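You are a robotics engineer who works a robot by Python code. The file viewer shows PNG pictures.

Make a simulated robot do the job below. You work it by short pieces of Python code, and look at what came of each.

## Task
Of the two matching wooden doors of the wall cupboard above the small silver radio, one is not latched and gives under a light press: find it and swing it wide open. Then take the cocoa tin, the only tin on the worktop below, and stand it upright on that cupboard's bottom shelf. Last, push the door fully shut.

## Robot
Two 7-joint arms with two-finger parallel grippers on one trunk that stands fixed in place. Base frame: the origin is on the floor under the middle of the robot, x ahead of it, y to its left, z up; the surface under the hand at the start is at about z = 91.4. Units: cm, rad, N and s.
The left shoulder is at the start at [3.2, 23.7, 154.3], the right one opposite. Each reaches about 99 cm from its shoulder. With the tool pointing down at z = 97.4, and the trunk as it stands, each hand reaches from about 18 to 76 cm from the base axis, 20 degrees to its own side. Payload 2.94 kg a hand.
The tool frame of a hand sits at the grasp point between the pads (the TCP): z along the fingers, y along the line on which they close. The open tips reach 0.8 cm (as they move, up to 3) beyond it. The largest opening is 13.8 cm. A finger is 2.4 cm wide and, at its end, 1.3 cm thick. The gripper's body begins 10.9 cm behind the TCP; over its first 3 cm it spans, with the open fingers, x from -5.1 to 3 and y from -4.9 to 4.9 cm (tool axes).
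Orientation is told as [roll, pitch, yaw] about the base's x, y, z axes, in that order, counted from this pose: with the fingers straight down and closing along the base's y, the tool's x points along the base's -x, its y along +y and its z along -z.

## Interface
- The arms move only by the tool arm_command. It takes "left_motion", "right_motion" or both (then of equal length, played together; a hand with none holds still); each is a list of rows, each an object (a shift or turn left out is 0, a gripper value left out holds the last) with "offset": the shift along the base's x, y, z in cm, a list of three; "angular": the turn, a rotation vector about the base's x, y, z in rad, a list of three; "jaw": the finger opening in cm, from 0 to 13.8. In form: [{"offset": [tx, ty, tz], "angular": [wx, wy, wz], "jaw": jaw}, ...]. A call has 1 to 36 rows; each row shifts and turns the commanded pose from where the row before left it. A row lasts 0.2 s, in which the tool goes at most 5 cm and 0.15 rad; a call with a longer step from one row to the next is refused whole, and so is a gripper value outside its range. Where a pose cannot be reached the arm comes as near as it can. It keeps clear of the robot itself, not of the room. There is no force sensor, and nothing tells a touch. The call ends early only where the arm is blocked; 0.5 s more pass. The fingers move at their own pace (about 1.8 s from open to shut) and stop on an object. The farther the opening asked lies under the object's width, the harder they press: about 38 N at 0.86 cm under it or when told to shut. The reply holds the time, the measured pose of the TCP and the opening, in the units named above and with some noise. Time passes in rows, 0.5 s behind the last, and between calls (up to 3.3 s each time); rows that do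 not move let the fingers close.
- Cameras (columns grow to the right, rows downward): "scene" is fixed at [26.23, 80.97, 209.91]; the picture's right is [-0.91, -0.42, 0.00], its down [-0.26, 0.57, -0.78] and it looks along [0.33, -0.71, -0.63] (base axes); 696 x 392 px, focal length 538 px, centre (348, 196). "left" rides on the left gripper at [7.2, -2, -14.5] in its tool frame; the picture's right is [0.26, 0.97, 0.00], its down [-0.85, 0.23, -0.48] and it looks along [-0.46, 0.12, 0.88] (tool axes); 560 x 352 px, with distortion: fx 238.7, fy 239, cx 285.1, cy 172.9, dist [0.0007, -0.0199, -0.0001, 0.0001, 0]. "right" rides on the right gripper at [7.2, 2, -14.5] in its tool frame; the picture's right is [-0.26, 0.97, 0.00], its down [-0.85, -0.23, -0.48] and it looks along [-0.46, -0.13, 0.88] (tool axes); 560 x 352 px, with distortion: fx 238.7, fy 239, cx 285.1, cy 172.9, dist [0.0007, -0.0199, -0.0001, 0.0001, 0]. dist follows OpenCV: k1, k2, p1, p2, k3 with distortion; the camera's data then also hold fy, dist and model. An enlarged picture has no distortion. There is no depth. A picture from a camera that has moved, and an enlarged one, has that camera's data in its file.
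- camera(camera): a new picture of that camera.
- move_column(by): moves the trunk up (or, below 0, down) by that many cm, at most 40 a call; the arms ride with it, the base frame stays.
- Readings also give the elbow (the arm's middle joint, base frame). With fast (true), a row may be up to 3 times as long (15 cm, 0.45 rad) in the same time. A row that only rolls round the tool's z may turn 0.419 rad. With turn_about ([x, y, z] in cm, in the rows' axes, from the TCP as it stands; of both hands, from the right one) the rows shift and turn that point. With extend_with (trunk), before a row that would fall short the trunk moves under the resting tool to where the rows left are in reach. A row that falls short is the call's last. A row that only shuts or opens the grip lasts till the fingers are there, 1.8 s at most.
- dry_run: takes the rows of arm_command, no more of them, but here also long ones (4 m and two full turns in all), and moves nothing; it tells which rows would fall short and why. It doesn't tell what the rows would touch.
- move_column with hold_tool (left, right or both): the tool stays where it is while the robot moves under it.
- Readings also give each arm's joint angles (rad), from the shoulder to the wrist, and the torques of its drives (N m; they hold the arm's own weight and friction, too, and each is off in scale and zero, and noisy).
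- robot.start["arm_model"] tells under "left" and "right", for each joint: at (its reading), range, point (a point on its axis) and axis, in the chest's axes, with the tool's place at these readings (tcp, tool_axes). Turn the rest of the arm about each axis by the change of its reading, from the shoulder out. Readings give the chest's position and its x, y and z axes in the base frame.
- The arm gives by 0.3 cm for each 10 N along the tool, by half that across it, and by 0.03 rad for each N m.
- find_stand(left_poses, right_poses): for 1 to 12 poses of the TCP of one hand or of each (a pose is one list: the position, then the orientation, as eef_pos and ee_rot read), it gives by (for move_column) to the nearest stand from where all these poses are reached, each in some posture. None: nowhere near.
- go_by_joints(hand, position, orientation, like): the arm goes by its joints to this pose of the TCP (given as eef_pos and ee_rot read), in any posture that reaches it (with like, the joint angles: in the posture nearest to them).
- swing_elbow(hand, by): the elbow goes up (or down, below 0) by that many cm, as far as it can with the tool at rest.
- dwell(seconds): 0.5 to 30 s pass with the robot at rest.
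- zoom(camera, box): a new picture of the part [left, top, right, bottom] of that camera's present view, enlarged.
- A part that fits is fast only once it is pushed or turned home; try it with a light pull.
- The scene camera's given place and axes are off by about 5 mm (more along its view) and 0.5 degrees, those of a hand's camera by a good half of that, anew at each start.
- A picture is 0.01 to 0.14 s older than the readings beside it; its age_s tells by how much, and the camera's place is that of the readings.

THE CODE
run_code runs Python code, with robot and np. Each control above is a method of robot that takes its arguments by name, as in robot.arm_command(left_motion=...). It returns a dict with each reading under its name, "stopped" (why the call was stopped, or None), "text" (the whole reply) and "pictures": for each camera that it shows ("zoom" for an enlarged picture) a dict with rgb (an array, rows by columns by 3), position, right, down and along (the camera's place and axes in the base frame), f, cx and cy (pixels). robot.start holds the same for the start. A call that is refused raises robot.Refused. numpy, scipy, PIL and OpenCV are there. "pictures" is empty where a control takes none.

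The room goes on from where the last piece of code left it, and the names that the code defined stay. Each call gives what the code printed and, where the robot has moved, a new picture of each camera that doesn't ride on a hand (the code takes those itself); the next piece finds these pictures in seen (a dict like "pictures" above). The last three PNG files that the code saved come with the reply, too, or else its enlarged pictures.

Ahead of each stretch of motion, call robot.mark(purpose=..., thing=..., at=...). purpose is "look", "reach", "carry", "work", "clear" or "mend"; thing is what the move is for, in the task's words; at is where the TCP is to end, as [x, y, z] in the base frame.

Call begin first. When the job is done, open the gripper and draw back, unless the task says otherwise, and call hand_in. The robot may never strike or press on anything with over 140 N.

Request:
begin()

```text
The code runs in /workdir/runs/start0.
time: 0.0
left_eef_pos: [45.48, 37.34, 175.24]
left_ee_rot: [0.0, -0.001, -0.001]
left_opening: 13.83
left_joint angles: [2.574, 0.211, 1.84, 1.286, 0.714, 2.011, 2.04]
left_joint torques: [16.11, 0.94, -6.83, -5.63, 0.93, -0.05, -0.07]
left_elbow: [24.01, 13.92, 184.08]
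right_eef_pos: [43.12, -3.81, 166.81]
right_ee_rot: [0.002, 0.001, -0.001]
right_opening: 13.8
right_joint angles: [2.224, 0.834, -1.4, 1.283, -0.911, 1.923, -2.103]
right_joint torques: [21.04, 5.34, 5.68, -3.8, 1.36, 0.12, -0.07]
right_elbow: [30.23, -33.16, 178.33]
trunk travel left (down, up): [-67.5, 5.9]
chest position: [0.05, -0.04, 150.48]
chest axes: [[1.0, -0.0002, -0.0012], [0.0002, 1.0, 0.0], [0.0012, 0.0, 1.0]]
at 0 s; pictures: scene
```

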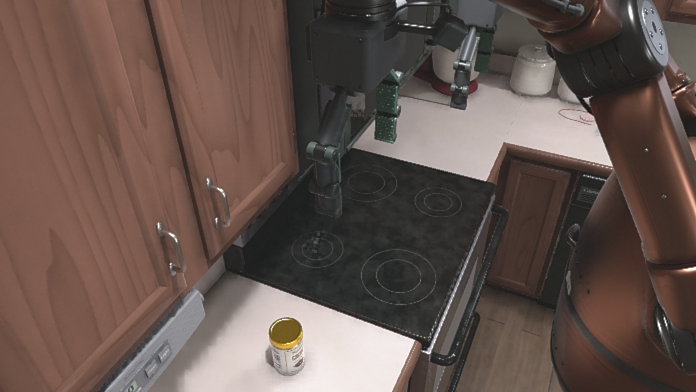

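```python
import numpy as np, cv2
from PIL import Image
print(robot.start.keys())
print(robot.start['text'])
print(robot.start['arm_model'])
P={}
for c in ['scene','left','right']:
    r=robot.camera(camera=c); p=r['pictures'][c]; P[c]=p
    print(c,{k:v for k,v in p.items() if k!='rgb'})
    Image.fromarray(p['rgb']).resize((p['rgb'].shape[1]*2,p['rgb'].shape[0]*2),Image.LANCZOS).save(c+'0.png')
```

```text
dict_keys(['stopped', 'text', 'time', 'left_eef_pos', 'left_ee_rot', 'left_opening', 'left_joint angles', 'left_joint torques', 'left_elbow', 'right_eef_pos', 'right_ee_rot', 'right_opening', 'right_joint angles', 'right_joint torques', 'right_elbow', 'trunk travel left (down, up)', 'chest position', 'chest axes', 'pictures', 'arm_model'])
time: 0.0
left_eef_pos: [45.48, 37.34, 175.24]
left_ee_rot: [0.0, -0.001, -0.001]
left_opening: 13.83
left_joint angles: [2.574, 0.211, 1.84, 1.286, 0.714, 2.011, 2.04]
left_joint torques: [16.11, 0.94, -6.83, -5.63, 0.93, -0.05, -0.07]
left_elbow: [24.01, 13.92, 184.08]
right_eef_pos: [43.12, -3.81, 166.81]
right_ee_rot: [0.002, 0.001, -0.001]
right_opening: 13.8
right_joint angles: [2.224, 0.834, -1.4, 1.283, -0.911, 1.923, -2.103]
right_joint torques: [21.04, 5.34, 5.68, -3.8, 1.36, 0.12, -0.07]
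right_elbow: [30.23, -33.16, 178.33]
trunk travel left (down, up): [-67.5, 5.9]
chest position: [0.05, -0.04, 150.48]
chest axes: [[1.0, -0.0002, -0.0012], [0.0002, 1.0, 0.0], [0.0012, 0.0, 1.0]]
{'left': {'at': [2.57436, 0.21206, 1.8394, 1.28561, 0.71401, 2.00992, 2.04012], 'range': [[-1.15192, 2.96706], [-0.40143, 2.56563], [-2.56563, 2.56563], [0.03491, 2.51327], [-2.86234, 2.86234], [-2.00713, 2.00713], [-3.00197, 3.00197]], 'point': [[1.96, 17.49, 0.01], [3.13, 23.69, 3.86], [9.14, 19.96, 12.58], [24.02, 14.23, 33.62], [29.93, 21.31, 40.5], [45.38, 37.31, 50.52], [45.38, 37.31, 45.02]], 'axis': [[0.0001, -0.9553, -0.2956], [-0.8435, -0.1588, 0.5131], [-0.5351, 0.3322, -0.7767], [-0.8008, 0.0936, 0.5916], [-0.4089, -0.8071, -0.4258], [-0.8918, 0.4524, -0.0011], [-0.0013, -0.0001, 1.0]], 'slides': [False, False, False, False, False, False, False], 'tcp': [45.41, 37.31, 24.82], 'tool_axes': [[-1.0, 0.0002, -0.0013], [0.0002, 1.0, 0.0002], [0.0013, 0.0001, -1.0]]}, 'right': {'at': [2.2239, 0.83339, -1.4001, 1.28247, -0.91124, 1.92335, -2.10312], 'range': [[-1.15192, 2.96706], [-0.40143, 2.56563], [-2.56563, 2.56563], [0.03491, 2.51327], [-2.86234, 2.86234], [-2.00713, 2.00713], [-3.00197, 3.00197]], 'point': [[1.96, -17.5, 0.01], [3.69, -23.86, 3.36], [11.37, -27.58, 10.67], [30.22, -33.28, 28.25], [37.31, -26.2, 33.91], [42.88, -3.89, 42.06], [42.89, -3.88, 36.56]], 'axis': [[-0.0001, -0.9554, 0.2955], [0.6079, -0.2347, -0.7585], [0.6836, -0.3312, 0.6503], [-0.6676, 0.0761, 0.7406], [0.477, 0.8075, 0.3471], [-0.8608, 0.5089, -0.001], [0.0018, 0.0011, -1.0]], 'slides': [False, False, False, False, False, False, False], 'tcp': [42.93, -3.86, 16.36], 'tool_axes': [[-1.0, 0.0016, -0.0018], [0.0016, 1.0, 0.0011], [0.0018, 0.0011, -1.0]]}}
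scene {'position': array([ 26.23,  80.97, 209.91]), 'right': array([-0.9062, -0.4229,  0.    ]), 'down': array([-0.2646,  0.5671, -0.78  ]), 'along': array([ 0.3299, -0.7068, -0.6258]), 'f': 538.4, 'cx': 348.0, 'cy': 196.0, 'age_s': 0.075}
left {'position': array([ 38.33,  35.31, 189.88]), 'right': array([-2.628e-01,  9.649e-01, -5.000e-04]), 'down': array([0.8486, 0.2313, 0.4758]), 'along': array([ 0.4592,  0.1246, -0.8796]), 'f': 238.7, 'cx': 285.1, 'cy': 172.9, 'fy': 239.0, 'dist': array([ 0.0007, -0.0199, -0.0001,  0.0001,  0.    ]), 'model': 'radial', 'age_s': 0.019}
right {'position': array([ 35.9 ,  -1.86, 181.14]), 'right': array([0.2657, 0.9641, 0.001 ]), 'down': array([ 0.8472, -0.234 ,  0.4768]), 'along': array([ 0.4599, -0.1258, -0.879 ]), 'f': 238.7, 'cx': 285.1, 'cy': 172.9, 'fy': 239.0, 'dist': array([ 0.0007, -0.0199, -0.0001,  0.0001,  0.    ]), 'model': 'radial', 'age_s': 0.034}
at 0 s; pictures: scene0.png, left0.png, right0.png
```

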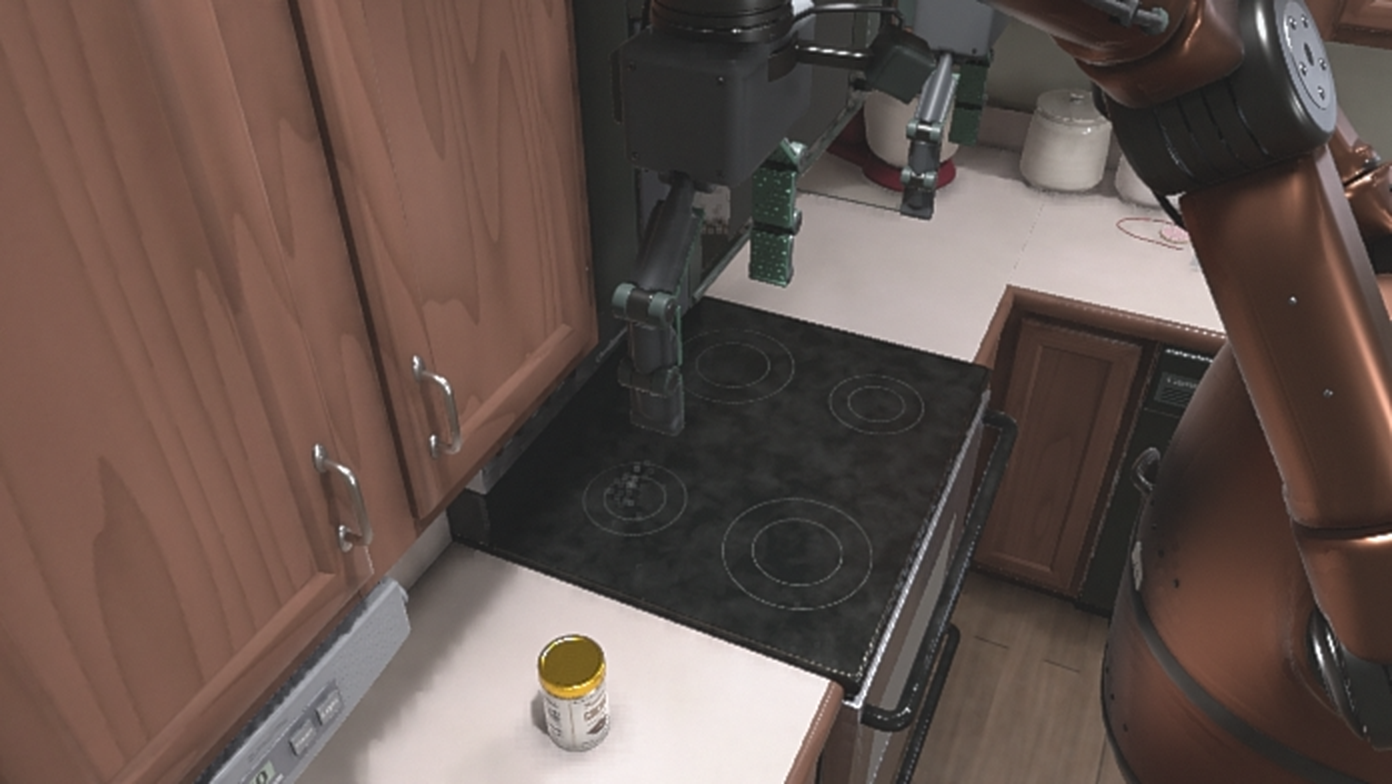

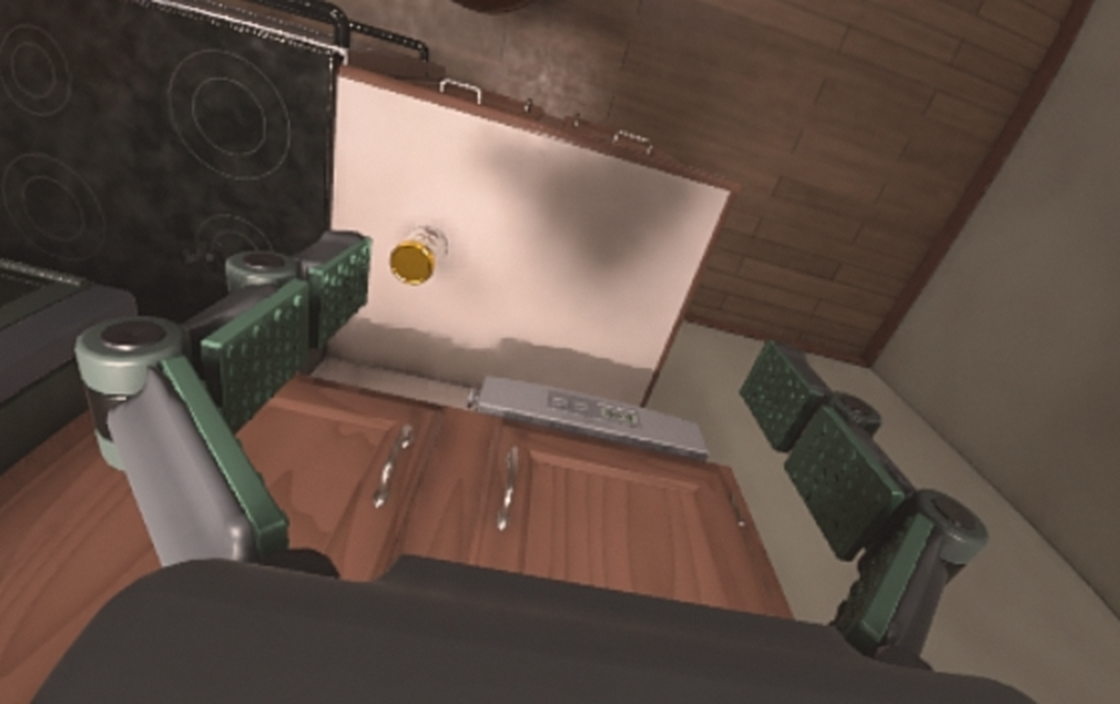

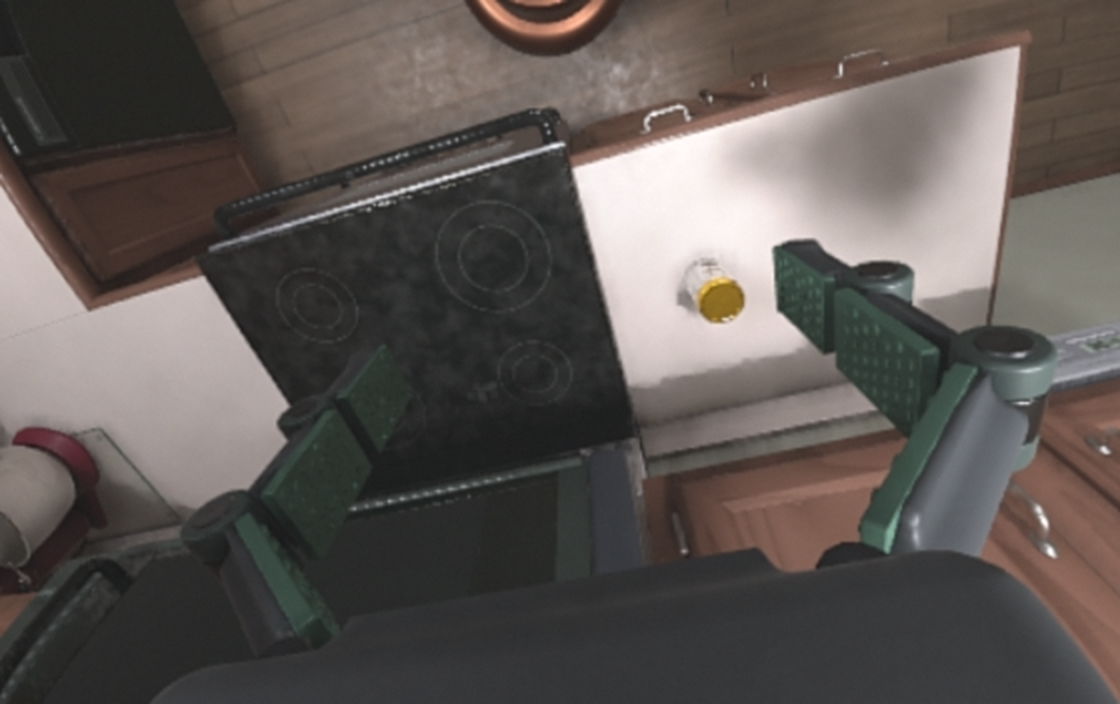

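```python
Z={}
def zm(name,cam,box):
    r=robot.zoom(camera=cam,box=box); p=r['pictures']['zoom']; Z[name]=p
    print(name,p['rgb'].shape,{k:v for k,v in p.items() if k!='rgb'})
    Image.fromarray(p['rgb']).save(name+'.png'); return p
zm('s_h','scene',[120,150,280,310])
zm('l_h','left',[160,180,300,290])
zm('r_h','right',[440,170,560,300])
```

```text
s_h (392, 696, 3) {'position': array([ 26.23,  80.97, 209.91]), 'right': array([-0.9062, -0.4229,  0.    ]), 'down': array([-0.2646,  0.5671, -0.78  ]), 'along': array([ 0.3299, -0.7068, -0.6258]), 'f': 1319.0, 'cx': 710.6, 'cy': 112.7, 'age_s': 0.075}
l_h (350, 560, 3) {'position': array([ 38.33,  35.31, 189.88]), 'right': array([-2.628e-01,  9.649e-01, -5.000e-04]), 'down': array([0.8486, 0.2313, 0.4758]), 'along': array([ 0.4592,  0.1246, -0.8796]), 'f': 756.6, 'cx': 455.5, 'cy': -22.6, 'age_s': 0.019}
r_h (350, 560, 3) {'position': array([ 35.9 ,  -1.86, 181.14]), 'right': array([0.2657, 0.9641, 0.001 ]), 'down': array([ 0.8472, -0.234 ,  0.4768]), 'along': array([ 0.4599, -0.1258, -0.879 ]), 'f': 601.2, 'cx': -286.5, 'cy': 7.5, 'age_s': 0.034}
at 0 s; pictures: s_h.png, l_h.png, r_h.png
```

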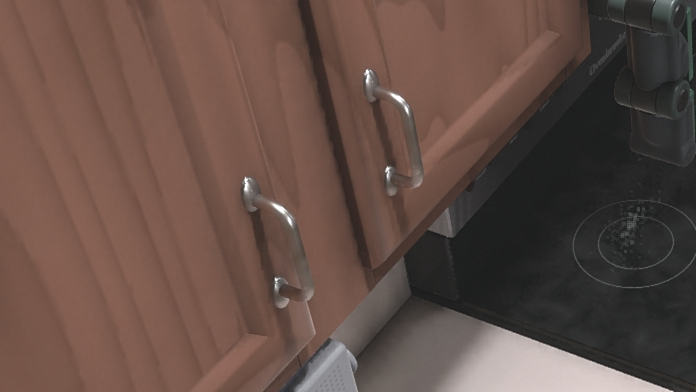

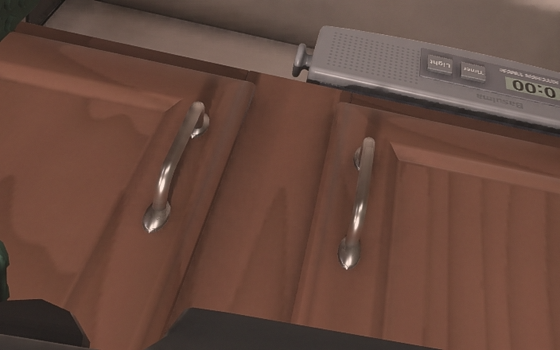

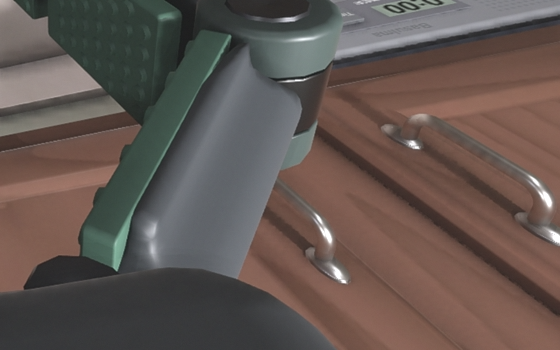

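```python
def ray(p,u,v):
    if 'dist' in p:
        K=np.array([[p['f'],0,p['cx']],[0,p.get('fy',p['f']),p['cy']],[0,0,1]])
        x,y=cv2.undistortPoints(np.array([[[u,v]]],float),K,np.array(p['dist']))[0,0]
    else:
        x=(u-p['cx'])/p['f']; y=(v-p['cy'])/p.get('fy',p['f'])
    d=x*p['right']+y*p['down']+p['along']
    return np.array(p['position'],float),d/np.linalg.norm(d)
def tri(*obs):
    A=np.zeros((3,3));b=np.zeros(3);R=[ray(*o) for o in obs]
    for o,d in R:
        M=np.eye(3)-np.outer(d,d);A+=M;b+=M@o
    X=np.linalg.solve(A,b)
    return X.round(2),[round(float(np.linalg.norm(np.cross(X-o,d))),2) for o,d in R]
def onplane(p,u,v,ax,val):
    o,d=ray(p,u,v); return (o+d*(val-o[ax])/d[ax]).round(2)
def proj(p,X):
    X=np.asarray(X,float)-p['position']
    z=X@p['along'];x=X@p['right']/z;y=X@p['down']/z
    if 'dist' in p:
        k=p['dist'];r2=x*x+y*y;s=1+k[0]*r2+k[1]*r2*r2;x=x*s;y=y*s
    return np.array([x*p['f']+p['cx'],y*p.get('fy',p['f'])+p['cy']])
s,l,r=Z['s_h'],Z['l_h'],Z['r_h']
print('L handle top base',tri((s,250,194),(l,349,252),(r,538,226)))
print('L handle bot base',tri((s,281,292),(l,362,158),(r,402,137)))
print('R handle top base',tri((s,370,85),(l,157,216),(r,328,264)))
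print('R handle bot base',tri((s,391,180),(l,198,124)))
print('L handle bot elbow',tri((s,307,294),(l,369,143),(r,418,120)))
print('R handle bot elbow',tri((s,417,181),(l,198,106)))
print('tin lid',tri((P['scene'],286,330.5),(P['left'],206,131),(P['right'],360,150)))
zm('s_t','scene',[240,305,340,385])
zm('l_t','left',[170,100,250,160])
zm('r_t','right',[320,115,400,175])
```

```text
L handle top base (array([ 77.19,  38.72, 155.54]), [0.11, 0.18, 0.1])
L handle bot base (array([ 77.03,  38.67, 147.17]), [0.23, 0.02, 0.23])
R handle top base (array([ 77.  ,  26.74, 155.77]), [0.13, 0.12, 0.03])
R handle bot base (array([ 76.82,  26.72, 147.24]), [0.1, 0.1])
L handle bot elbow (array([ 74.86,  38.66, 147.86]), [0.25, 0.17, 0.23])
R handle bot elbow (array([ 74.47,  26.72, 148.04]), [0.12, 0.12])
tin lid (array([ 73.69,  14.55, 104.66]), [0.25, 0.21, 0.39])
s_t (392, 696, 3) {'position': array([ 26.23,  80.97, 209.91]), 'right': array([-0.9062, -0.4229,  0.    ]), 'down': array([-0.2646,  0.5671, -0.78  ]), 'along': array([ 0.3299, -0.7068, -0.6258]), 'f': 2638.1, 'cx': 632.2, 'cy': -534.1, 'age_s': 0.075}
l_t (350, 560, 3) {'position': array([ 38.33,  35.31, 189.88]), 'right': array([-2.628e-01,  9.649e-01, -5.000e-04]), 'down': array([0.8486, 0.2313, 0.4758]), 'along': array([ 0.4592,  0.1246, -0.8796]), 'f': 1390.8, 'cx': 718.1, 'cy': 424.7, 'age_s': 0.019}
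r_t (350, 560, 3) {'position': array([ 35.9 ,  -1.86, 181.14]), 'right': array([0.2657, 0.9641, 0.001 ]), 'down': array([ 0.8472, -0.234 ,  0.4768]), 'along': array([ 0.4599, -0.1258, -0.879 ]), 'f': 1393.7, 'cx': -157.8, 'cy': 337.5, 'age_s': 0.034}
at 0 s; pictures: s_t.png, l_t.png, r_t.png
```

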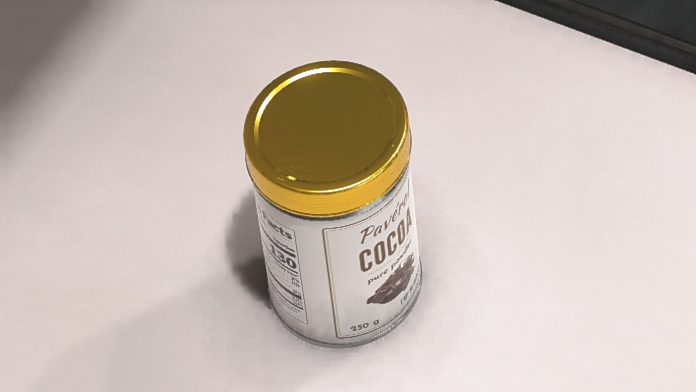

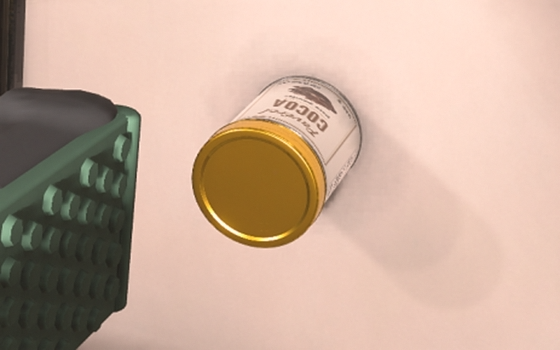

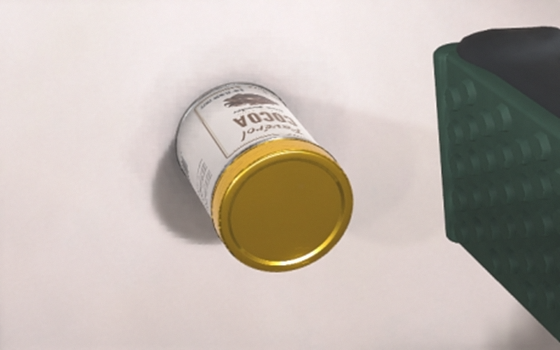

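```python
st,lt,rt=Z['s_t'],Z['l_t'],Z['r_t']
T,e=tri((st,326,127),(lt,255,189),(rt,287,212));print(T,e)
print('lid dia', 164/2638*np.dot(T-st['position'],st['along']), 127/1391*np.dot(T-lt['position'],lt['along']),133/1393*np.dot(T-rt['position'],rt['along']))
print(tri((st,347,291),(lt,309,128),(rt,235,134)))
print(proj(st,[T[0],T[1],91.4]),proj(lt,[T[0],T[1],91.4]),proj(rt,[T[0],T[1],91.4]))
zm('l_hinge','left',[300,190,420,320])
zm('r_hinge','right',[290,200,430,300])
zm('s_rdoor','scene',[180,0,400,240])
```

```text
[ 73.93  14.75 105.05] [0.6, 0.28, 0.58]
lid dia 7.967609513267626 8.071229995686558 7.856220155778894
(array([73.82, 14.88, 91.89]), [0.76, 0.4, 0.71])
[338.46103017 281.48695632] [314.40445773 128.25061278] [226.96057163 123.81123177]
l_hinge (350, 560, 3) {'position': array([ 38.33,  35.31, 189.88]), 'right': array([-2.628e-01,  9.649e-01, -5.000e-04]), 'down': array([0.8486, 0.2313, 0.4758]), 'along': array([ 0.4592,  0.1246, -0.8796]), 'f': 636.6, 'cx': 78.3, 'cy': -45.6, 'age_s': 0.019}
r_hinge (350, 560, 3) {'position': array([ 35.9 ,  -1.86, 181.14]), 'right': array([0.2657, 0.9641, 0.001 ]), 'down': array([ 0.8472, -0.234 ,  0.4768]), 'along': array([ 0.4599, -0.1258, -0.879 ]), 'f': 827.6, 'cx': 18.3, 'cy': -93.9, 'age_s': 0.034}
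s_rdoor (392, 696, 3) {'position': array([ 26.23,  80.97, 209.91]), 'right': array([-0.9062, -0.4229,  0.    ]), 'down': array([-0.2646,  0.5671, -0.78  ]), 'along': array([ 0.3299, -0.7068, -0.6258]), 'f': 879.4, 'cx': 442.7, 'cy': 320.1, 'age_s': 0.075}
at 0 s; pictures: l_hinge.png, r_hinge.png, s_rdoor.png
```

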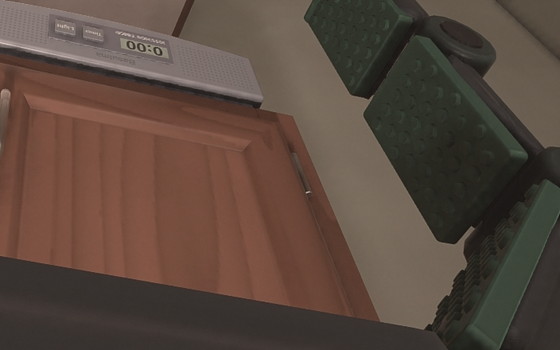

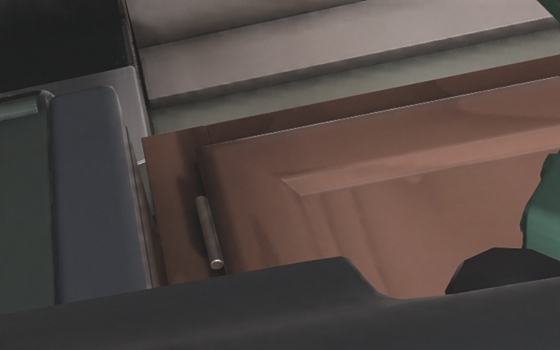

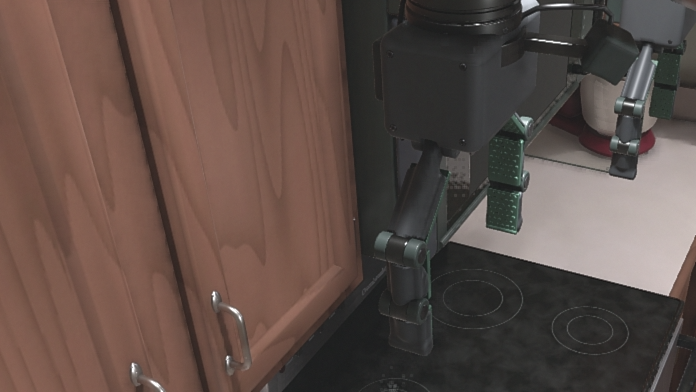

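```python
lh,rh,sr=Z['l_hinge'],Z['r_hinge'],Z['s_rdoor']
for x in (77.1,78,79):
  print('x',x)
  print(' L hinge top/bot',onplane(lh,308,195,0,x),onplane(lh,294,154,0,x))
  print(' L door corner',onplane(lh,277,121,0,x),' cab corner',onplane(lh,294,116,0,x))
  print(' R hinge top/bot',onplane(rh,217,264,0,x),onplane(rh,201,199,0,x))
  print(' R door corner',onplane(rh,203,147,0,x),' cab corner',onplane(rh,143,137,0,x))
  print(' R door free corner',onplane(l,254,84,0,x),onplane(s,374,270,0,x),' L door free',onplane(l,340,103,0,x),onplane(s,315,332,0,x))
print('R hinge top',tri((rh,217,264),(sr,354,219)))
print('R door corner',tri((rh,203,147),(sr,362,282)))
print('Rfree',tri((l,254,84),(s,374,270)),'Lfree',tri((l,340,103),(s,315,332)))
print('radio knob', tri((l,300,60),(s,353,363)))
print('worktop corners',onplane(P['left'],171,34,2,91.4),onplane(P['left'],369,93,2,91.4),onplane(P['right'],285,78,2,91.4),onplane(P['right'],515,17,2,91.4))
zm('s_gap','scene',[150,190,260,310])
zm('l_gap','left',[195,190,275,250])
zm('s_top','scene',[0,0,200,200])
```

```text
x 77.1
 L hinge top/bot [ 77.1   67.01 150.27] [ 77.1   67.24 145.36]
 L door corner [ 77.1   66.77 141.02]  cab corner [ 77.1   69.09 139.63]
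 R hinge top/bot [ 77.1   -1.65 150.01] [ 77.1   -1.65 145.4 ]
 R door corner [ 77.1   -0.72 141.33]  cab corner [ 77.1   -4.42 139.41]
 R door free corner [ 77.1   29.35 141.33] [ 77.1   29.94 140.86]  L door free [ 77.1   36.26 141.4 ] [ 77.1   36.67 141.  ]
x 78
 L hinge top/bot [ 78.    67.75 149.35] [ 78.    67.99 144.33]
 L door corner [ 78.    67.5  139.88]  cab corner [ 78.    69.88 138.46]
 R hinge top/bot [ 78.    -1.65 149.33] [ 78.    -1.64 144.61]
 R door corner [ 78.    -0.69 140.46]  cab corner [ 78.    -4.48 138.5 ]
 R door free corner [ 78.    29.21 140.2 ] [ 78.    29.04 139.64]  L door free [ 78.    36.28 140.27] [ 78.    35.89 139.78]
x 79
 L hinge top/bot [ 79.    68.56 148.33] [ 79.    68.81 143.18]
 L door corner [ 79.    68.31 138.62]  cab corner [ 79.    70.75 137.17]
 R hinge top/bot [ 79.    -1.64 148.57] [ 79.    -1.64 143.75]
 R door corner [ 79.    -0.66 139.49]  cab corner [ 79.    -4.54 137.48]
 R door free corner [ 79.    29.05 138.95] [ 79.    28.04 138.29]  L door free [ 79.    36.31 139.02] [ 79.    35.01 138.43]
R hinge top (array([ 77.48,  -1.6 , 149.43]), [0.24, 0.24])
R door corner (array([ 76.63,  -0.59, 140.81]), [0.71, 0.71])
Rfree (array([ 77.95,  29.21, 140.  ]), [0.17, 0.17]) Lfree (array([ 77.64,  36.29, 140.51]), [0.14, 0.14])
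radio knob (array([ 79.79,  32.  , 132.16]), [0.64, 0.64])
worktop corners [45.94 -5.08 91.4 ] [46.18 71.96 91.4 ] [46.26 -4.66 91.4 ] [47.12 72.95 91.4 ]
s_gap (392, 696, 3) {'position': array([ 26.23,  80.97, 209.91]), 'right': array([-0.9062, -0.4229,  0.    ]), 'down': array([-0.2646,  0.5671, -0.78  ]), 'along': array([ 0.3299, -0.7068, -0.6258]), 'f': 1758.7, 'cx': 815.1, 'cy': 19.6, 'age_s': 0.075}
l_gap (350, 560, 3) {'position': array([ 38.33,  35.31, 189.88]), 'right': array([-2.628e-01,  9.649e-01, -5.000e-04]), 'down': array([0.8486, 0.2313, 0.4758]), 'along': array([ 0.4592,  0.1246, -0.8796]), 'f': 1390.8, 'cx': 572.1, 'cy': -99.6, 'age_s': 0.019}
s_top (392, 696, 3) {'position': array([ 26.23,  80.97, 209.91]), 'right': array([-0.9062, -0.4229,  0.    ]), 'down': array([-0.2646,  0.5671, -0.78  ]), 'along': array([ 0.3299, -0.7068, -0.6258]), 'f': 1055.2, 'cx': 682.1, 'cy': 384.2, 'age_s': 0.075}
at 0 s; pictures: s_gap.png, l_gap.png, s_top.png
```

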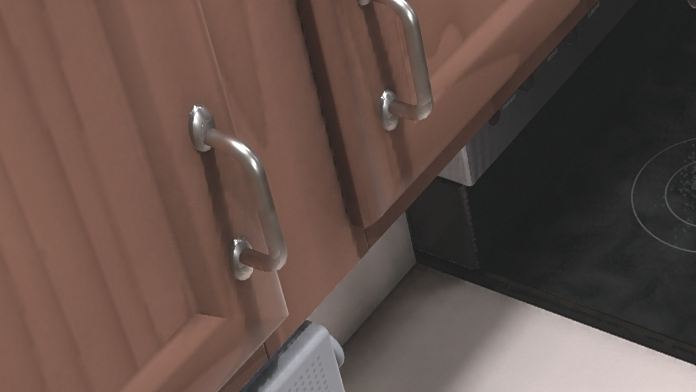

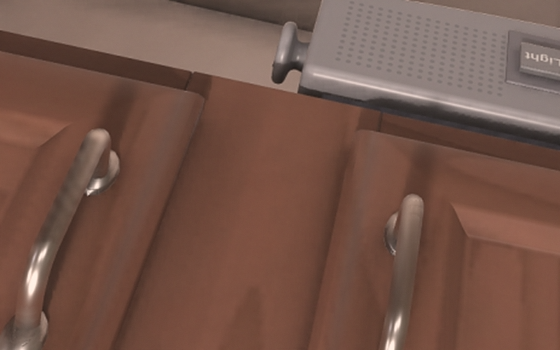

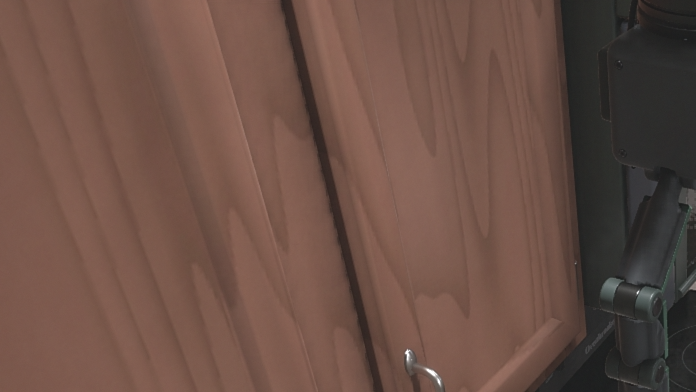

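```python
zm('l_a','left',[180,205,270,270])
zm('s_a','scene',[140,170,256,285])
zm('r_a','right',[490,195,560,290])
for n in ['l_a','s_a','r_a']:
    im=Image.fromarray(Z[n]['rgb']); im.resize((im.width*2,im.height*2),Image.BICUBIC).save(n+'.png')
```

```text
l_a (350, 560, 3) {'position': array([ 38.33,  35.31, 189.88]), 'right': array([-2.628e-01,  9.649e-01, -5.000e-04]), 'down': array([0.8486, 0.2313, 0.4758]), 'along': array([ 0.4592,  0.1246, -0.8796]), 'f': 1281.8, 'cx': 603.1, 'cy': -172.1, 'age_s': 0.019}
s_a (392, 696, 3) {'position': array([ 26.23,  80.97, 209.91]), 'right': array([-0.9062, -0.4229,  0.    ]), 'down': array([-0.2646,  0.5671, -0.78  ]), 'along': array([ 0.3299, -0.7068, -0.6258]), 'f': 1835.2, 'cx': 859.3, 'cy': 88.6, 'age_s': 0.075}
r_a (350, 560, 3) {'position': array([ 35.9 ,  -1.86, 181.14]), 'right': array([0.2657, 0.9641, 0.001 ]), 'down': array([ 0.8472, -0.234 ,  0.4768]), 'along': array([ 0.4599, -0.1258, -0.879 ]), 'f': 816.5, 'cx': -575.3, 'cy': -76.4, 'age_s': 0.034}
at 0 s; pictures: l_a.png, s_a.png, r_a.png
```

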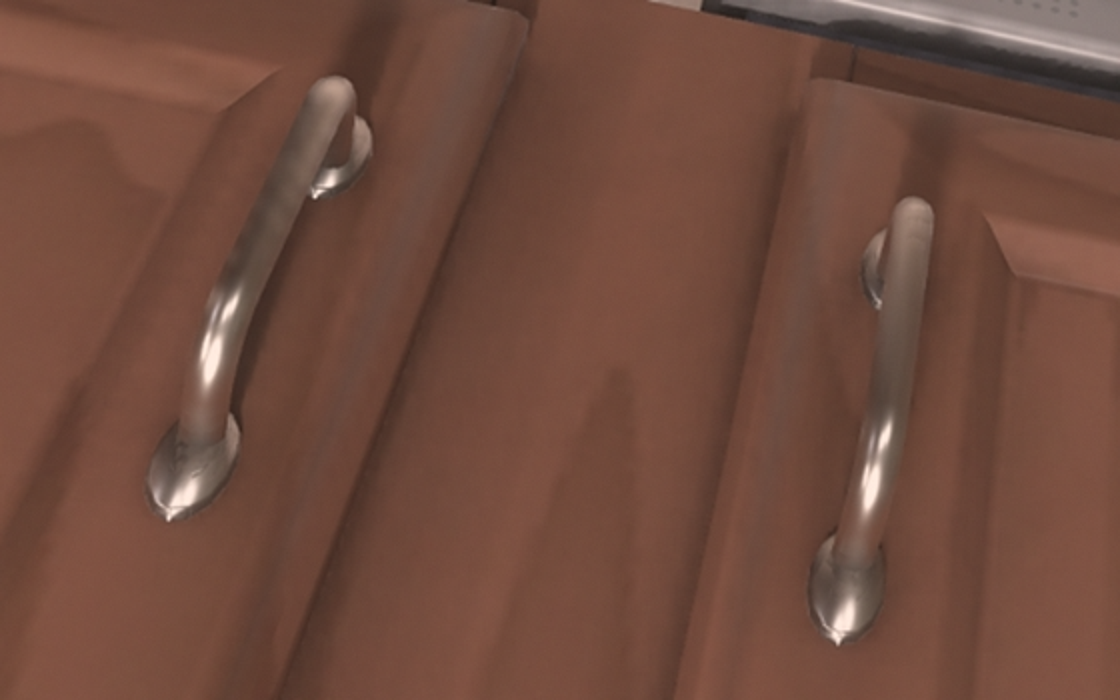

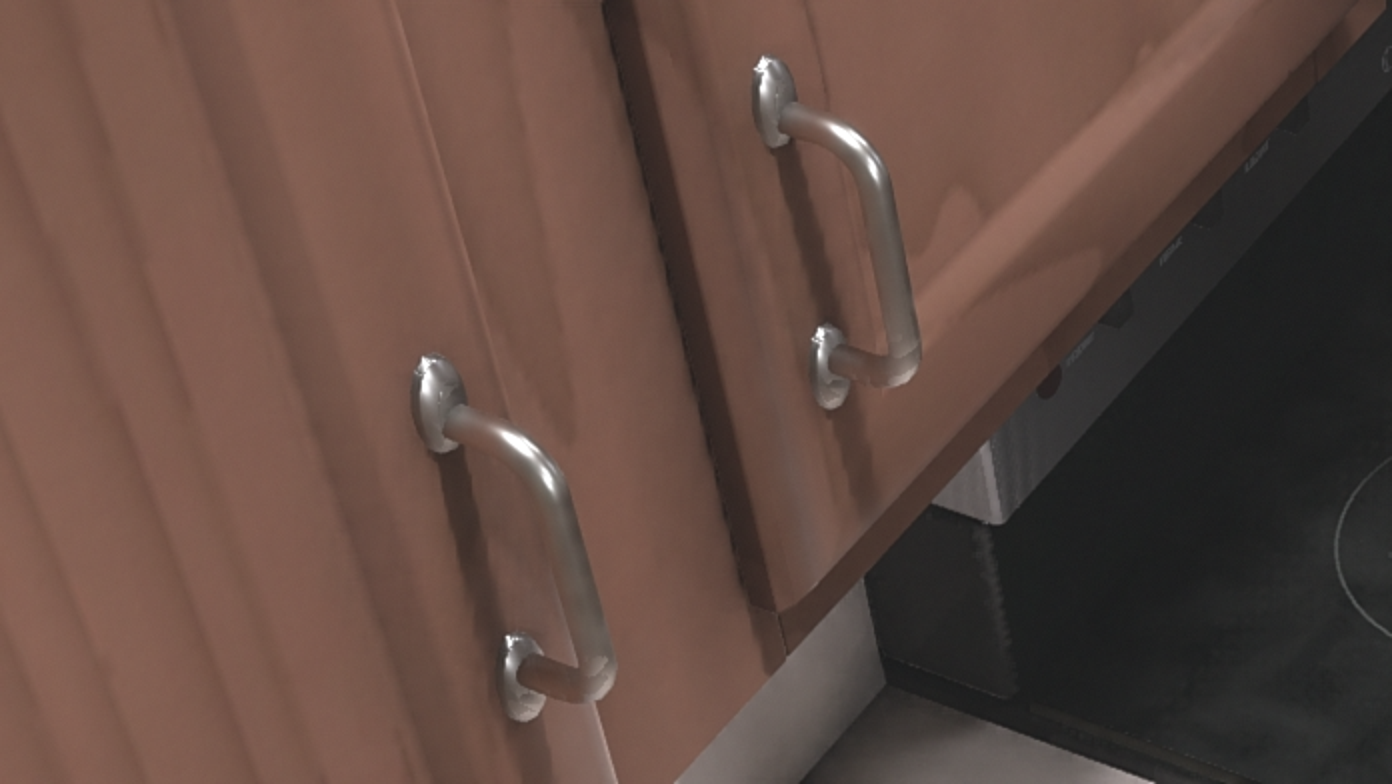

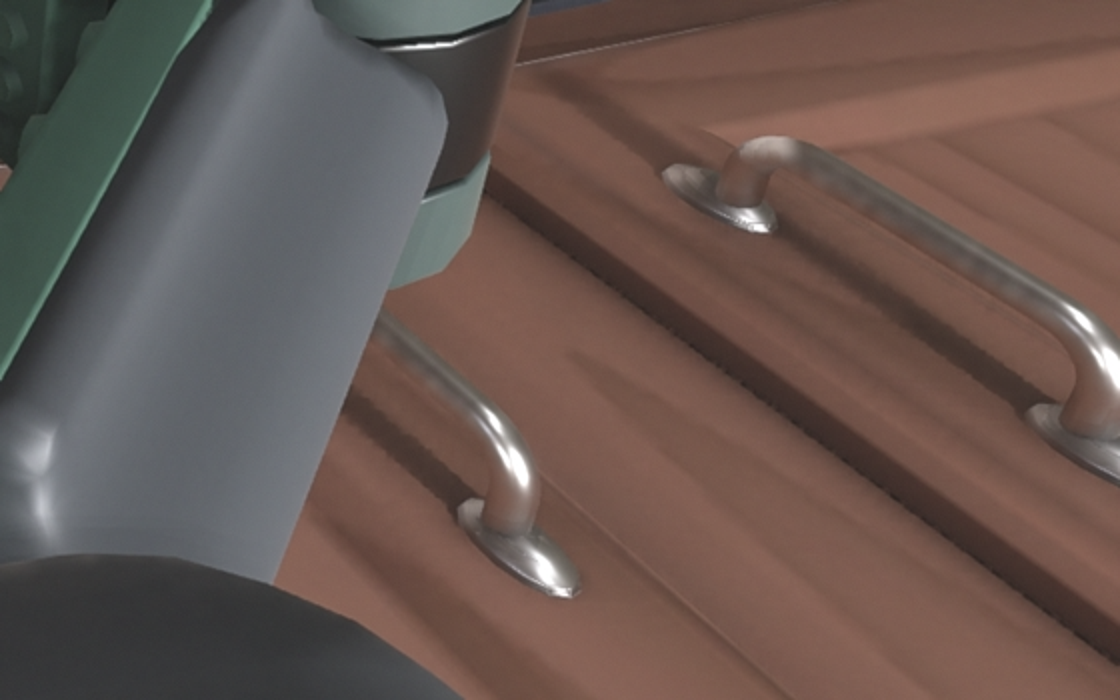

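```python
la,sa,ra=Z['l_a'],Z['s_a'],Z['r_a']
h=lambda p,u,v:(p,(u-0.5)/2,(v-0.5)/2)
print('L tip',tri(h(la,838,643),h(sa,425,357)))
print('R tip',tri(h(la,169,519),h(sa,761,60)),tri(h(la,169,519),h(sa,761,60),h(ra,573,597)))
print('L bot tip',tri(h(la,880,307),h(sa,511,636),h(ra,768,233)))
print('R bot tip',tri(h(la,314,197),h(sa,818,328)))
for z in (156.5,): print(onplane(*h(la,838,643),2,z),onplane(*h(la,169,519),2,z))
for z in (148.3,): print(onplane(*h(la,880,307),2,z),onplane(*h(la,314,197),2,z))
for z in (147.5,): print(onplane(*h(la,914,197),2,z),onplane(*h(la,334,76),2,z))
lg=Z['l_gap'];sg=Z['s_gap']
print('stile corners',tri((lg,191,71),(sg,369,246)),tri((lg,381,112),(sg,269,358)))
print(onplane(lg,191,71,2,138),onplane(lg,381,112,2,138),onplane(lg,10,32,2,138),onplane(lh,294,116,2,138))
```

```text
L tip (array([ 76.87,  38.83, 157.19]), [0.08, 0.08])
R tip (array([ 76.99,  26.77, 157.05]), [0.13, 0.13]) (array([ 77.03,  26.75, 157.05]), [0.09, 0.16, 0.07])
L bot tip (array([ 77.05,  38.61, 148.45]), [0.04, 0.19, 0.23])
R bot tip (array([ 77.  ,  26.69, 148.42]), [0.12, 0.12])
[ 77.81  38.9  156.5 ] [ 77.83  26.58 156.5 ]
[ 77.13  38.62 148.3 ] [ 77.27  26.63 148.3 ]
[ 74.67  38.75 147.5 ] [ 74.69  26.53 147.5 ]
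stile corners (array([ 79.01,  28.17, 137.15]), [0.09, 0.09]) (array([ 79.05,  37.1 , 137.02]), [0.14, 0.14])
[ 78.47  28.27 138.  ] [ 78.47  37.06 138.  ] [ 78.48  20.17 138.  ] [ 78.36  70.19 138.  ]
at 0 s; pictures: none, as the robot has not moved
```

```python
from scipy.spatial.transform import Rotation as Rot, Slerp
from scipy.optimize import least_squares
R0=np.diag([-1.,1.,-1.])
AM=robot.start['arm_model']
def fk(side,q,chest=(0.05,-0.04,150.48),cax=np.eye(3)):
    m=AM[side];R=np.eye(3);t=np.zeros(3);pts=[]
    for i in range(7):
        a=np.array(m['axis'][i]);a=a/np.linalg.norm(a);p=np.array(m['point'][i])
        pts.append(R@p+t)
        Ri=Rot.from_rotvec(a*(q[i]-m['at'][i])).as_matrix()
        t=R@(p-Ri@p)+t;R=R@Ri
    C=np.array(cax).T
    return C@(R@np.array(m['tcp'])+t)+chest, C@R@np.array(m['tool_axes']).T, np.array(pts)@C.T+chest
def rpyR(rpy): return Rot.from_euler('xyz',rpy)
def toolR(rpy): return rpyR(rpy).as_matrix()@R0
def ik(side,pos,R,q0,chest=(0.05,-0.04,150.48),w=0.02):
    rg=np.array(AM[side]['range'])
    q0=np.clip(q0,rg[:,0]+1e-3,rg[:,1]-1e-3)
    def f(q):
        p,Rr,_=fk(side,q,chest)
        return np.r_[(p-pos),30*Rot.from_matrix(Rr@R.T).as_rotvec(),w*(q-q0)]
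    s=least_squares(f,q0,bounds=(rg[:,0],rg[:,1]))
    return s.x,np.linalg.norm(s.fun[:6])
def ori(yaw,dip=0,roll=0):
    # fingers forward at yaw, dipped by dip (deg); roll 0 = camera below
    return Rot.from_euler('z',yaw,degrees=True)*Rot.from_euler('y',dip,degrees=True)*Rot.from_euler('x',roll,degrees=True)*Rot.from_euler('y',-90,degrees=True)
q=np.array(AM['left']['at'])
print(fk('left',np.zeros(7)))
for a in np.linspace(0,1,11):
    Rr=Rot.from_euler('y',-90*a,degrees=True).as_matrix()@R0
    pos=np.array([45.5,37.3,175.2])*(1-a)+a*np.array([72,39,161])
    q,e=ik('left',pos,Rr,q);print(q.round(2),round(e,2),fk('left',q)[2][3].round(0))
r=robot.dry_run(left_motion=[{'offset':[26.5,1.7,-14.2],'angular':[0,-np.pi/2,0]}]);print(r['text'])
```

```text
(array([ 2.02768429, 31.38985793, 52.7940377 ]), array([[-1.00000084e+00,  1.82043651e-04,  1.51236846e-04],
       [ 1.81800817e-04,  1.00000002e+00,  1.27401116e-05],
       [-1.51254530e-04,  1.12507549e-04, -1.00000084e+00]]), array([[  2.01      ,  17.45      , 150.49      ],
       [  2.01336016,  24.84130493, 150.48962698],
       [  2.01332766,  24.84216394, 139.2614749 ],
       [  5.18957069,  24.8470617 , 113.05383563],
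       [  2.02086624,  24.84669298, 101.99272303],
       [  2.01633301,  31.39767851,  78.49405353],
       [  2.02088927,  31.39162051,  72.99405875]]))
[2.57 0.21 1.84 1.29 0.71 2.01 2.04] 0.0 [ 24.  14. 184.]
[2.59 0.17 1.86 1.42 0.84 1.86 2.04] 0.0 [ 24.  13. 184.]
[2.6  0.12 1.89 1.56 0.97 1.71 2.01] 0.0 [ 23.  11. 183.]
[2.6  0.08 1.92 1.7  1.12 1.57 1.95] 0.0 [ 23.   9. 183.]
[2.6  0.04 1.97 1.84 1.31 1.44 1.87] 0.0 [ 23.   8. 182.]
[2.58 0.   2.04 1.96 1.53 1.34 1.75] 0.0 [ 24.   7. 181.]
[ 2.54 -0.03  2.11  2.05  1.8   1.27  1.62] 0.0 [ 25.   6. 179.]
[ 2.47 -0.06  2.18  2.11  2.1   1.25  1.48] 0.0 [ 27.   6. 177.]
[ 2.38 -0.08  2.26  2.12  2.41  1.26  1.36] 0.0 [ 30.   5. 174.]
[ 2.28 -0.1   2.33  2.08  2.7   1.28  1.26] 0.0 [ 32.   6. 171.]
[2.33 0.05 2.57 2.   2.86 1.24 0.97] 1.14 [ 32.  10. 174.]
left hand would fall short: row 1 (row 1: joint 3, 5 at its end (1 is at the shoulder); short by 0.7 cm and 0.035 rad; another posture of the arm reaches the last pose; with extend_with the robot looks for a place from which the rows are in reach)
at 0 s; pictures: scene
```

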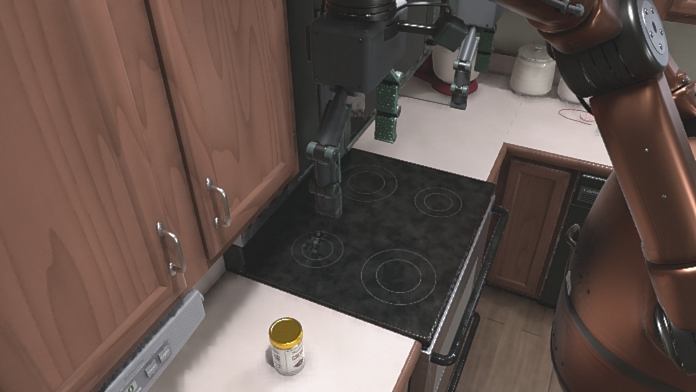

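```python
np.set_printoptions(suppress=True,linewidth=200)
for i in range(7):
    q=np.zeros(7);q[3]=0.0;q[i]=0.8
    print(i,fk('left',q)[0].round(0),fk('right',q)[0].round(0))
rng=np.random.default_rng(0)
def sols(side,pos,R,n=40,chest=(0.05,-0.04,150.48)):
    rg=np.array(AM[side]['range']);out=[]
    for k in range(n):
        q,e=ik(side,np.array(pos,float),R,rng.uniform(rg[:,0],rg[:,1]),chest,w=0.002)
        if e<0.1: out.append(q)
    out.sort(key=lambda q:fk(side,q,chest)[2][3][2])
    return out
for roll in (0,180):
    print('roll',roll)
    for q in sols('left',[72,39,161],ori(0,0,roll).as_matrix()@R0,30): print(q.round(2),fk('left',q)[2][3].round(0))
```

```text
0 [72. 23. 81.] [ 72. -23.  81.]
1 [ 2. 99. 87.] [   2. -100.   87.]
2 [-3. 29. 53.] [ -3. -30.  53.]
3 [46. 31. 69.] [ 46. -31.  69.]
4 [-3. 29. 53.] [ -3. -30.  53.]
5 [20. 31. 61.] [ 20. -31.  61.]
6 [ 2. 31. 53.] [  2. -31.  53.]
roll 0
[ 0.77  0.4   0.22  2.    0.24 -1.22  0.14] [ 32.  36. 129.]
[ 0.75  0.48  0.49  1.85 -2.64  1.18  3.  ] [ 31.  40. 130.]
[ 0.75  0.48  0.49  1.85 -2.64  1.18  3.  ] [ 31.  40. 130.]
[ 0.97  0.07  0.87  1.9  -2.82  1.34  2.52] [ 35.  24. 131.]
[ 0.68  0.7   0.    2.    0.28 -1.09  0.48] [ 28.  46. 132.]
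[ 1.04 -0.01  0.97  1.91 -2.86  1.36  2.4 ] [ 36.  21. 133.]
[ 0.69  0.74  0.29  1.83 -2.56  1.06 -3.  ] [ 27.  48. 133.]
[ 0.69  0.74  0.29  1.83 -2.56  1.06 -3.  ] [ 27.  48. 133.]
[ 0.67  1.06 -0.26  2.    0.27 -0.92  0.91] [ 23.  55. 139.]
[ 0.7   1.12 -0.02  1.82 -2.5   0.87 -2.58] [ 22.  56. 142.]
[ 0.73  1.28 -0.49  1.99  0.2  -0.81  1.21] [ 20.  58. 146.]
[ 0.76  1.29 -0.19  1.83 -2.51  0.8  -2.39] [ 20.  58. 148.]
[ 0.83  1.41 -0.68  1.98  0.14 -0.75  1.41] [ 19.  59. 151.]
[ 1.89 -0.23  1.69  1.92 -0.27 -1.37 -1.32] [ 36.   5. 158.]
[ 1.42  1.61 -1.46  1.96 -0.08 -0.65  1.91] [ 17.  59. 161.]
[ 1.66  1.62 -1.76  1.95 -0.15 -0.64  2.04] [ 17.  58. 164.]
[ 1.76  1.61 -1.53  1.9  -2.75  0.63 -1.6 ] [ 17.  57. 166.]
[-1.15  2.25  1.    1.79 -0.21 -0.57  2.25] [ 16.  55. 167.]
[ 2.02  1.59 -2.19  1.92 -0.26 -0.62  2.25] [ 16.  56. 168.]
[-0.79  2.35  0.55  1.78 -0.33 -0.57  2.56] [ 16.  52. 171.]
[ 2.49  0.31  2.53  1.85 -0.55 -1.1  -2.18] [ 28.  18. 182.]
roll 180
[ 0.88  0.17  0.41  1.99  0.16 -1.31  3.  ] [ 34.  27. 130.]
[ 0.96  0.07  0.86  1.9  -2.82  1.34 -0.62] [ 35.  24. 131.]
[ 0.68  0.94  0.14  1.83 -2.52  0.96  0.35] [ 24.  53. 137.]
[ 0.68  0.99  0.1   1.82 -2.51  0.94  0.4 ] [ 24.  54. 139.]
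[ 1.26 -0.18  0.91  1.97 -0.03 -1.4   2.45] [ 37.  13. 139.]
[ 0.69  1.17 -0.36  1.99  0.24 -0.87 -2.1 ] [ 22.  56. 142.]
[ 1.68 -0.26  1.43  1.94 -0.19 -1.4   2.03] [ 37.   6. 152.]
[ 1.71 -0.26  1.47  1.94 -0.2  -1.39  2.  ] [ 37.   6. 153.]
[ 0.9   1.44 -0.45  1.84 -2.54  0.72  0.98] [ 19.  59. 153.]
[ 1.91 -0.23  1.72  1.92 -0.27 -1.36  1.8 ] [ 36.   5. 159.]
[ 1.68  1.62 -1.78  1.95 -0.16 -0.64 -1.09] [ 17.  58. 164.]
[ 1.72  1.61 -1.82  1.94 -0.17 -0.63 -1.07] [ 17.  58. 164.]
[ 1.68  1.61 -1.44  1.9  -2.73  0.63  1.5 ] [ 17.  57. 165.]
[ 2.09 -0.15  1.93  1.9  -0.34 -1.32  1.61] [ 35.   6. 165.]
[ 1.79  1.61 -1.57  1.9  -2.76  0.63  1.56] [ 17.  57. 166.]
[ 2.31  1.5  -2.57  1.89 -0.37 -0.63 -0.65] [ 17.  54. 172.]
[-0.61  2.48  0.27  1.77 -0.44 -0.58 -0.3 ] [ 16.  49. 175.]
[-0.55  2.57  0.15  1.76 -0.5  -0.6  -0.13] [ 16.  46. 177.]
[ 2.51  0.35  2.57  1.84 -0.56 -1.08  0.92] [ 28.  19. 183.]
at 0 s; pictures: none, as the robot has not moved
```

```python
qL0=np.array(AM['left']['at']);qR0=np.array(AM['right']['at'])
def simj(side,qa,qb,n=11,chest=(0.05,-0.04,150.48)):
    pa=fk(side,qa,chest)[0];pb=fk(side,qb,chest)[0]
    for a in np.linspace(0,1,n):
        q=qa+(qb-qa)*a;p,R,pts=fk(side,q,chest)
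        d=(pb-pa);t=np.clip((p-pa)@d/(d@d),0,1)
        print(round(a,1),'tcp',p.round(0),'z',R[:,2].round(2),'wr',pts[5].round(0),'el',pts[3].round(0),'dev',round(np.linalg.norm(p-pa-t*d),1))
for pos,o in [([66,39,161],ori(0,0)),([62,39,161],ori(0,-15)),([62,39,161],ori(0,15))]:
    q,e=ik('left',np.array(pos,float),o.as_matrix()@R0,np.array([0.7,0.6,0.1,2.1,0.25,-1.15,0.3]))
    print(pos,q.round(2),e);simj('left',qL0,q)
```

```text
[66, 39, 161] [ 0.63  0.59  0.14  2.19  0.3  -1.26  0.36] 3.4568476939988604e-06
0.0 tcp [ 45.  37. 175.] z [ 0.  0. -1.] wr [ 45.  37. 201.] el [ 24.  14. 184.] dev 0.0
0.1 tcp [ 44.  53. 170.] z [-0.09  0.31 -0.95] wr [ 46.  45. 195.] el [ 30.  17. 180.] dev 16.5
0.2 tcp [ 37.  66. 170.] z [-0.3   0.59 -0.75] wr [ 45.  51. 189.] el [ 34.  20. 175.] dev 30.6
0.3 tcp [ 29.  74. 175.] z [-0.52  0.76 -0.39] wr [ 42.  55. 185.] el [ 38.  23. 170.] dev 40.5
0.4 tcp [ 24.  76. 184.] z [-0.63  0.77  0.06] wr [ 40.  56. 183.] el [ 40.  26. 164.] dev 45.6
0.5 tcp [ 24.  73. 194.] z [-0.56  0.64  0.52] wr [ 38.  56. 181.] el [ 41.  29. 157.] dev 45.7
0.6 tcp [ 30.  65. 201.] z [-0.28  0.43  0.86] wr [ 37.  54. 179.] el [ 41.  32. 151.] dev 40.9
0.7 tcp [ 41.  56. 201.] z [0.13 0.21 0.97] wr [ 37.  51. 176.] el [ 39.  35. 144.] dev 32.5
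0.8 tcp [ 53.  48. 194.] z [0.56 0.04 0.82] wr [ 39.  47. 173.] el [ 36.  38. 138.] dev 22.9
0.9 tcp [ 63.  42. 180.] z [ 0.88 -0.03  0.47] wr [ 40.  43. 168.] el [ 32.  41. 133.] dev 13.9
1.0 tcp [ 66.  39. 161.] z [ 1. -0.  0.] wr [ 40.  39. 161.] el [ 27.  43. 128.] dev 0.0
[62, 39, 161] [ 0.46  0.45  0.18  2.29  0.16 -0.95  0.3 ] 8.745028705496205e-06
0.0 tcp [ 45.  37. 175.] z [ 0.  0. -1.] wr [ 45.  37. 201.] el [ 24.  14. 184.] dev 0.0
0.1 tcp [ 44.  52. 169.] z [-0.13  0.29 -0.95] wr [ 47.  45. 194.] el [ 30.  17. 180.] dev 15.7
0.2 tcp [ 37.  64. 168.] z [-0.36  0.54 -0.76] wr [ 46.  50. 187.] el [ 35.  19. 174.] dev 29.3
0.3 tcp [ 29.  72. 171.] z [-0.58  0.69 -0.43] wr [ 44.  54. 182.] el [ 39.  22. 168.] dev 38.4
0.4 tcp [ 24.  74. 179.] z [-0.7   0.71  0.  ] wr [ 42.  56. 179.] el [ 41.  25. 161.] dev 42.8
0.5 tcp [ 23.  71. 188.] z [-0.64  0.62  0.45] wr [ 40.  55. 176.] el [ 42.  28. 153.] dev 42.4
0.6 tcp [ 28.  65. 194.] z [-0.4   0.46  0.8 ] wr [ 39.  53. 173.] el [ 41.  31. 146.] dev 37.5
0.7 tcp [ 38.  57. 195.] z [-0.01  0.27  0.96] wr [ 38.  50. 170.] el [ 38.  34. 139.] dev 29.0
0.8 tcp [ 49.  50. 189.] z [0.41 0.12 0.91] wr [ 39.  47. 166.] el [ 34.  36. 132.] dev 19.0
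0.9 tcp [ 58.  43. 177.] z [0.76 0.02 0.65] wr [ 38.  43. 161.] el [ 29.  38. 127.] dev 11.1
1.0 tcp [ 62.  39. 161.] z [ 0.97 -0.    0.26] wr [ 37.  39. 154.] el [ 22.  40. 122.] dev 0.0
[62, 39, 161] [ 0.75  0.71  0.17  2.25  0.51 -1.68  0.43] 1.4677137027937676e-05
0.0 tcp [ 45.  37. 175.] z [ 0.  0. -1.] wr [ 45.  37. 201.] el [ 24.  14. 184.] dev 0.0
0.1 tcp [ 44.  54. 171.] z [-0.05  0.33 -0.94] wr [ 46.  46. 195.] el [ 29.  17. 181.] dev 17.3
0.2 tcp [ 37.  68. 171.] z [-0.24  0.64 -0.73] wr [ 43.  52. 190.] el [ 34.  21. 176.] dev 32.5
0.3 tcp [ 28.  77. 177.] z [-0.46  0.81 -0.36] wr [ 40.  56. 186.] el [ 37.  24. 171.] dev 43.4
0.4 tcp [ 22.  79. 187.] z [-0.58  0.81  0.12] wr [ 37.  58. 184.] el [ 39.  27. 166.] dev 49.2
0.5 tcp [ 21.  74. 198.] z [-0.49  0.63  0.59] wr [ 34.  58. 183.] el [ 40.  31. 160.] dev 49.5
0.6 tcp [ 28.  65. 205.] z [-0.19  0.36  0.91] wr [ 33.  55. 182.] el [ 40.  34. 154.] dev 44.4
0.7 tcp [ 39.  54. 205.] z [0.25 0.09 0.96] wr [ 33.  52. 180.] el [ 39.  38. 148.] dev 34.9
0.8 tcp [ 52.  45. 196.] z [ 0.69 -0.08  0.72] wr [ 34.  48. 178.] el [ 37.  41. 143.] dev 23.4
0.9 tcp [ 60.  40. 180.] z [ 0.96 -0.11  0.26] wr [ 36.  43. 174.] el [ 33.  43. 138.] dev 13.7
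1.0 tcp [ 62.  39. 161.] z [ 0.97 -0.   -0.26] wr [ 37.  39. 168.] el [ 29.  46. 134.] dev 0.0
at 0 s; pictures: none, as the robot has not moved
```

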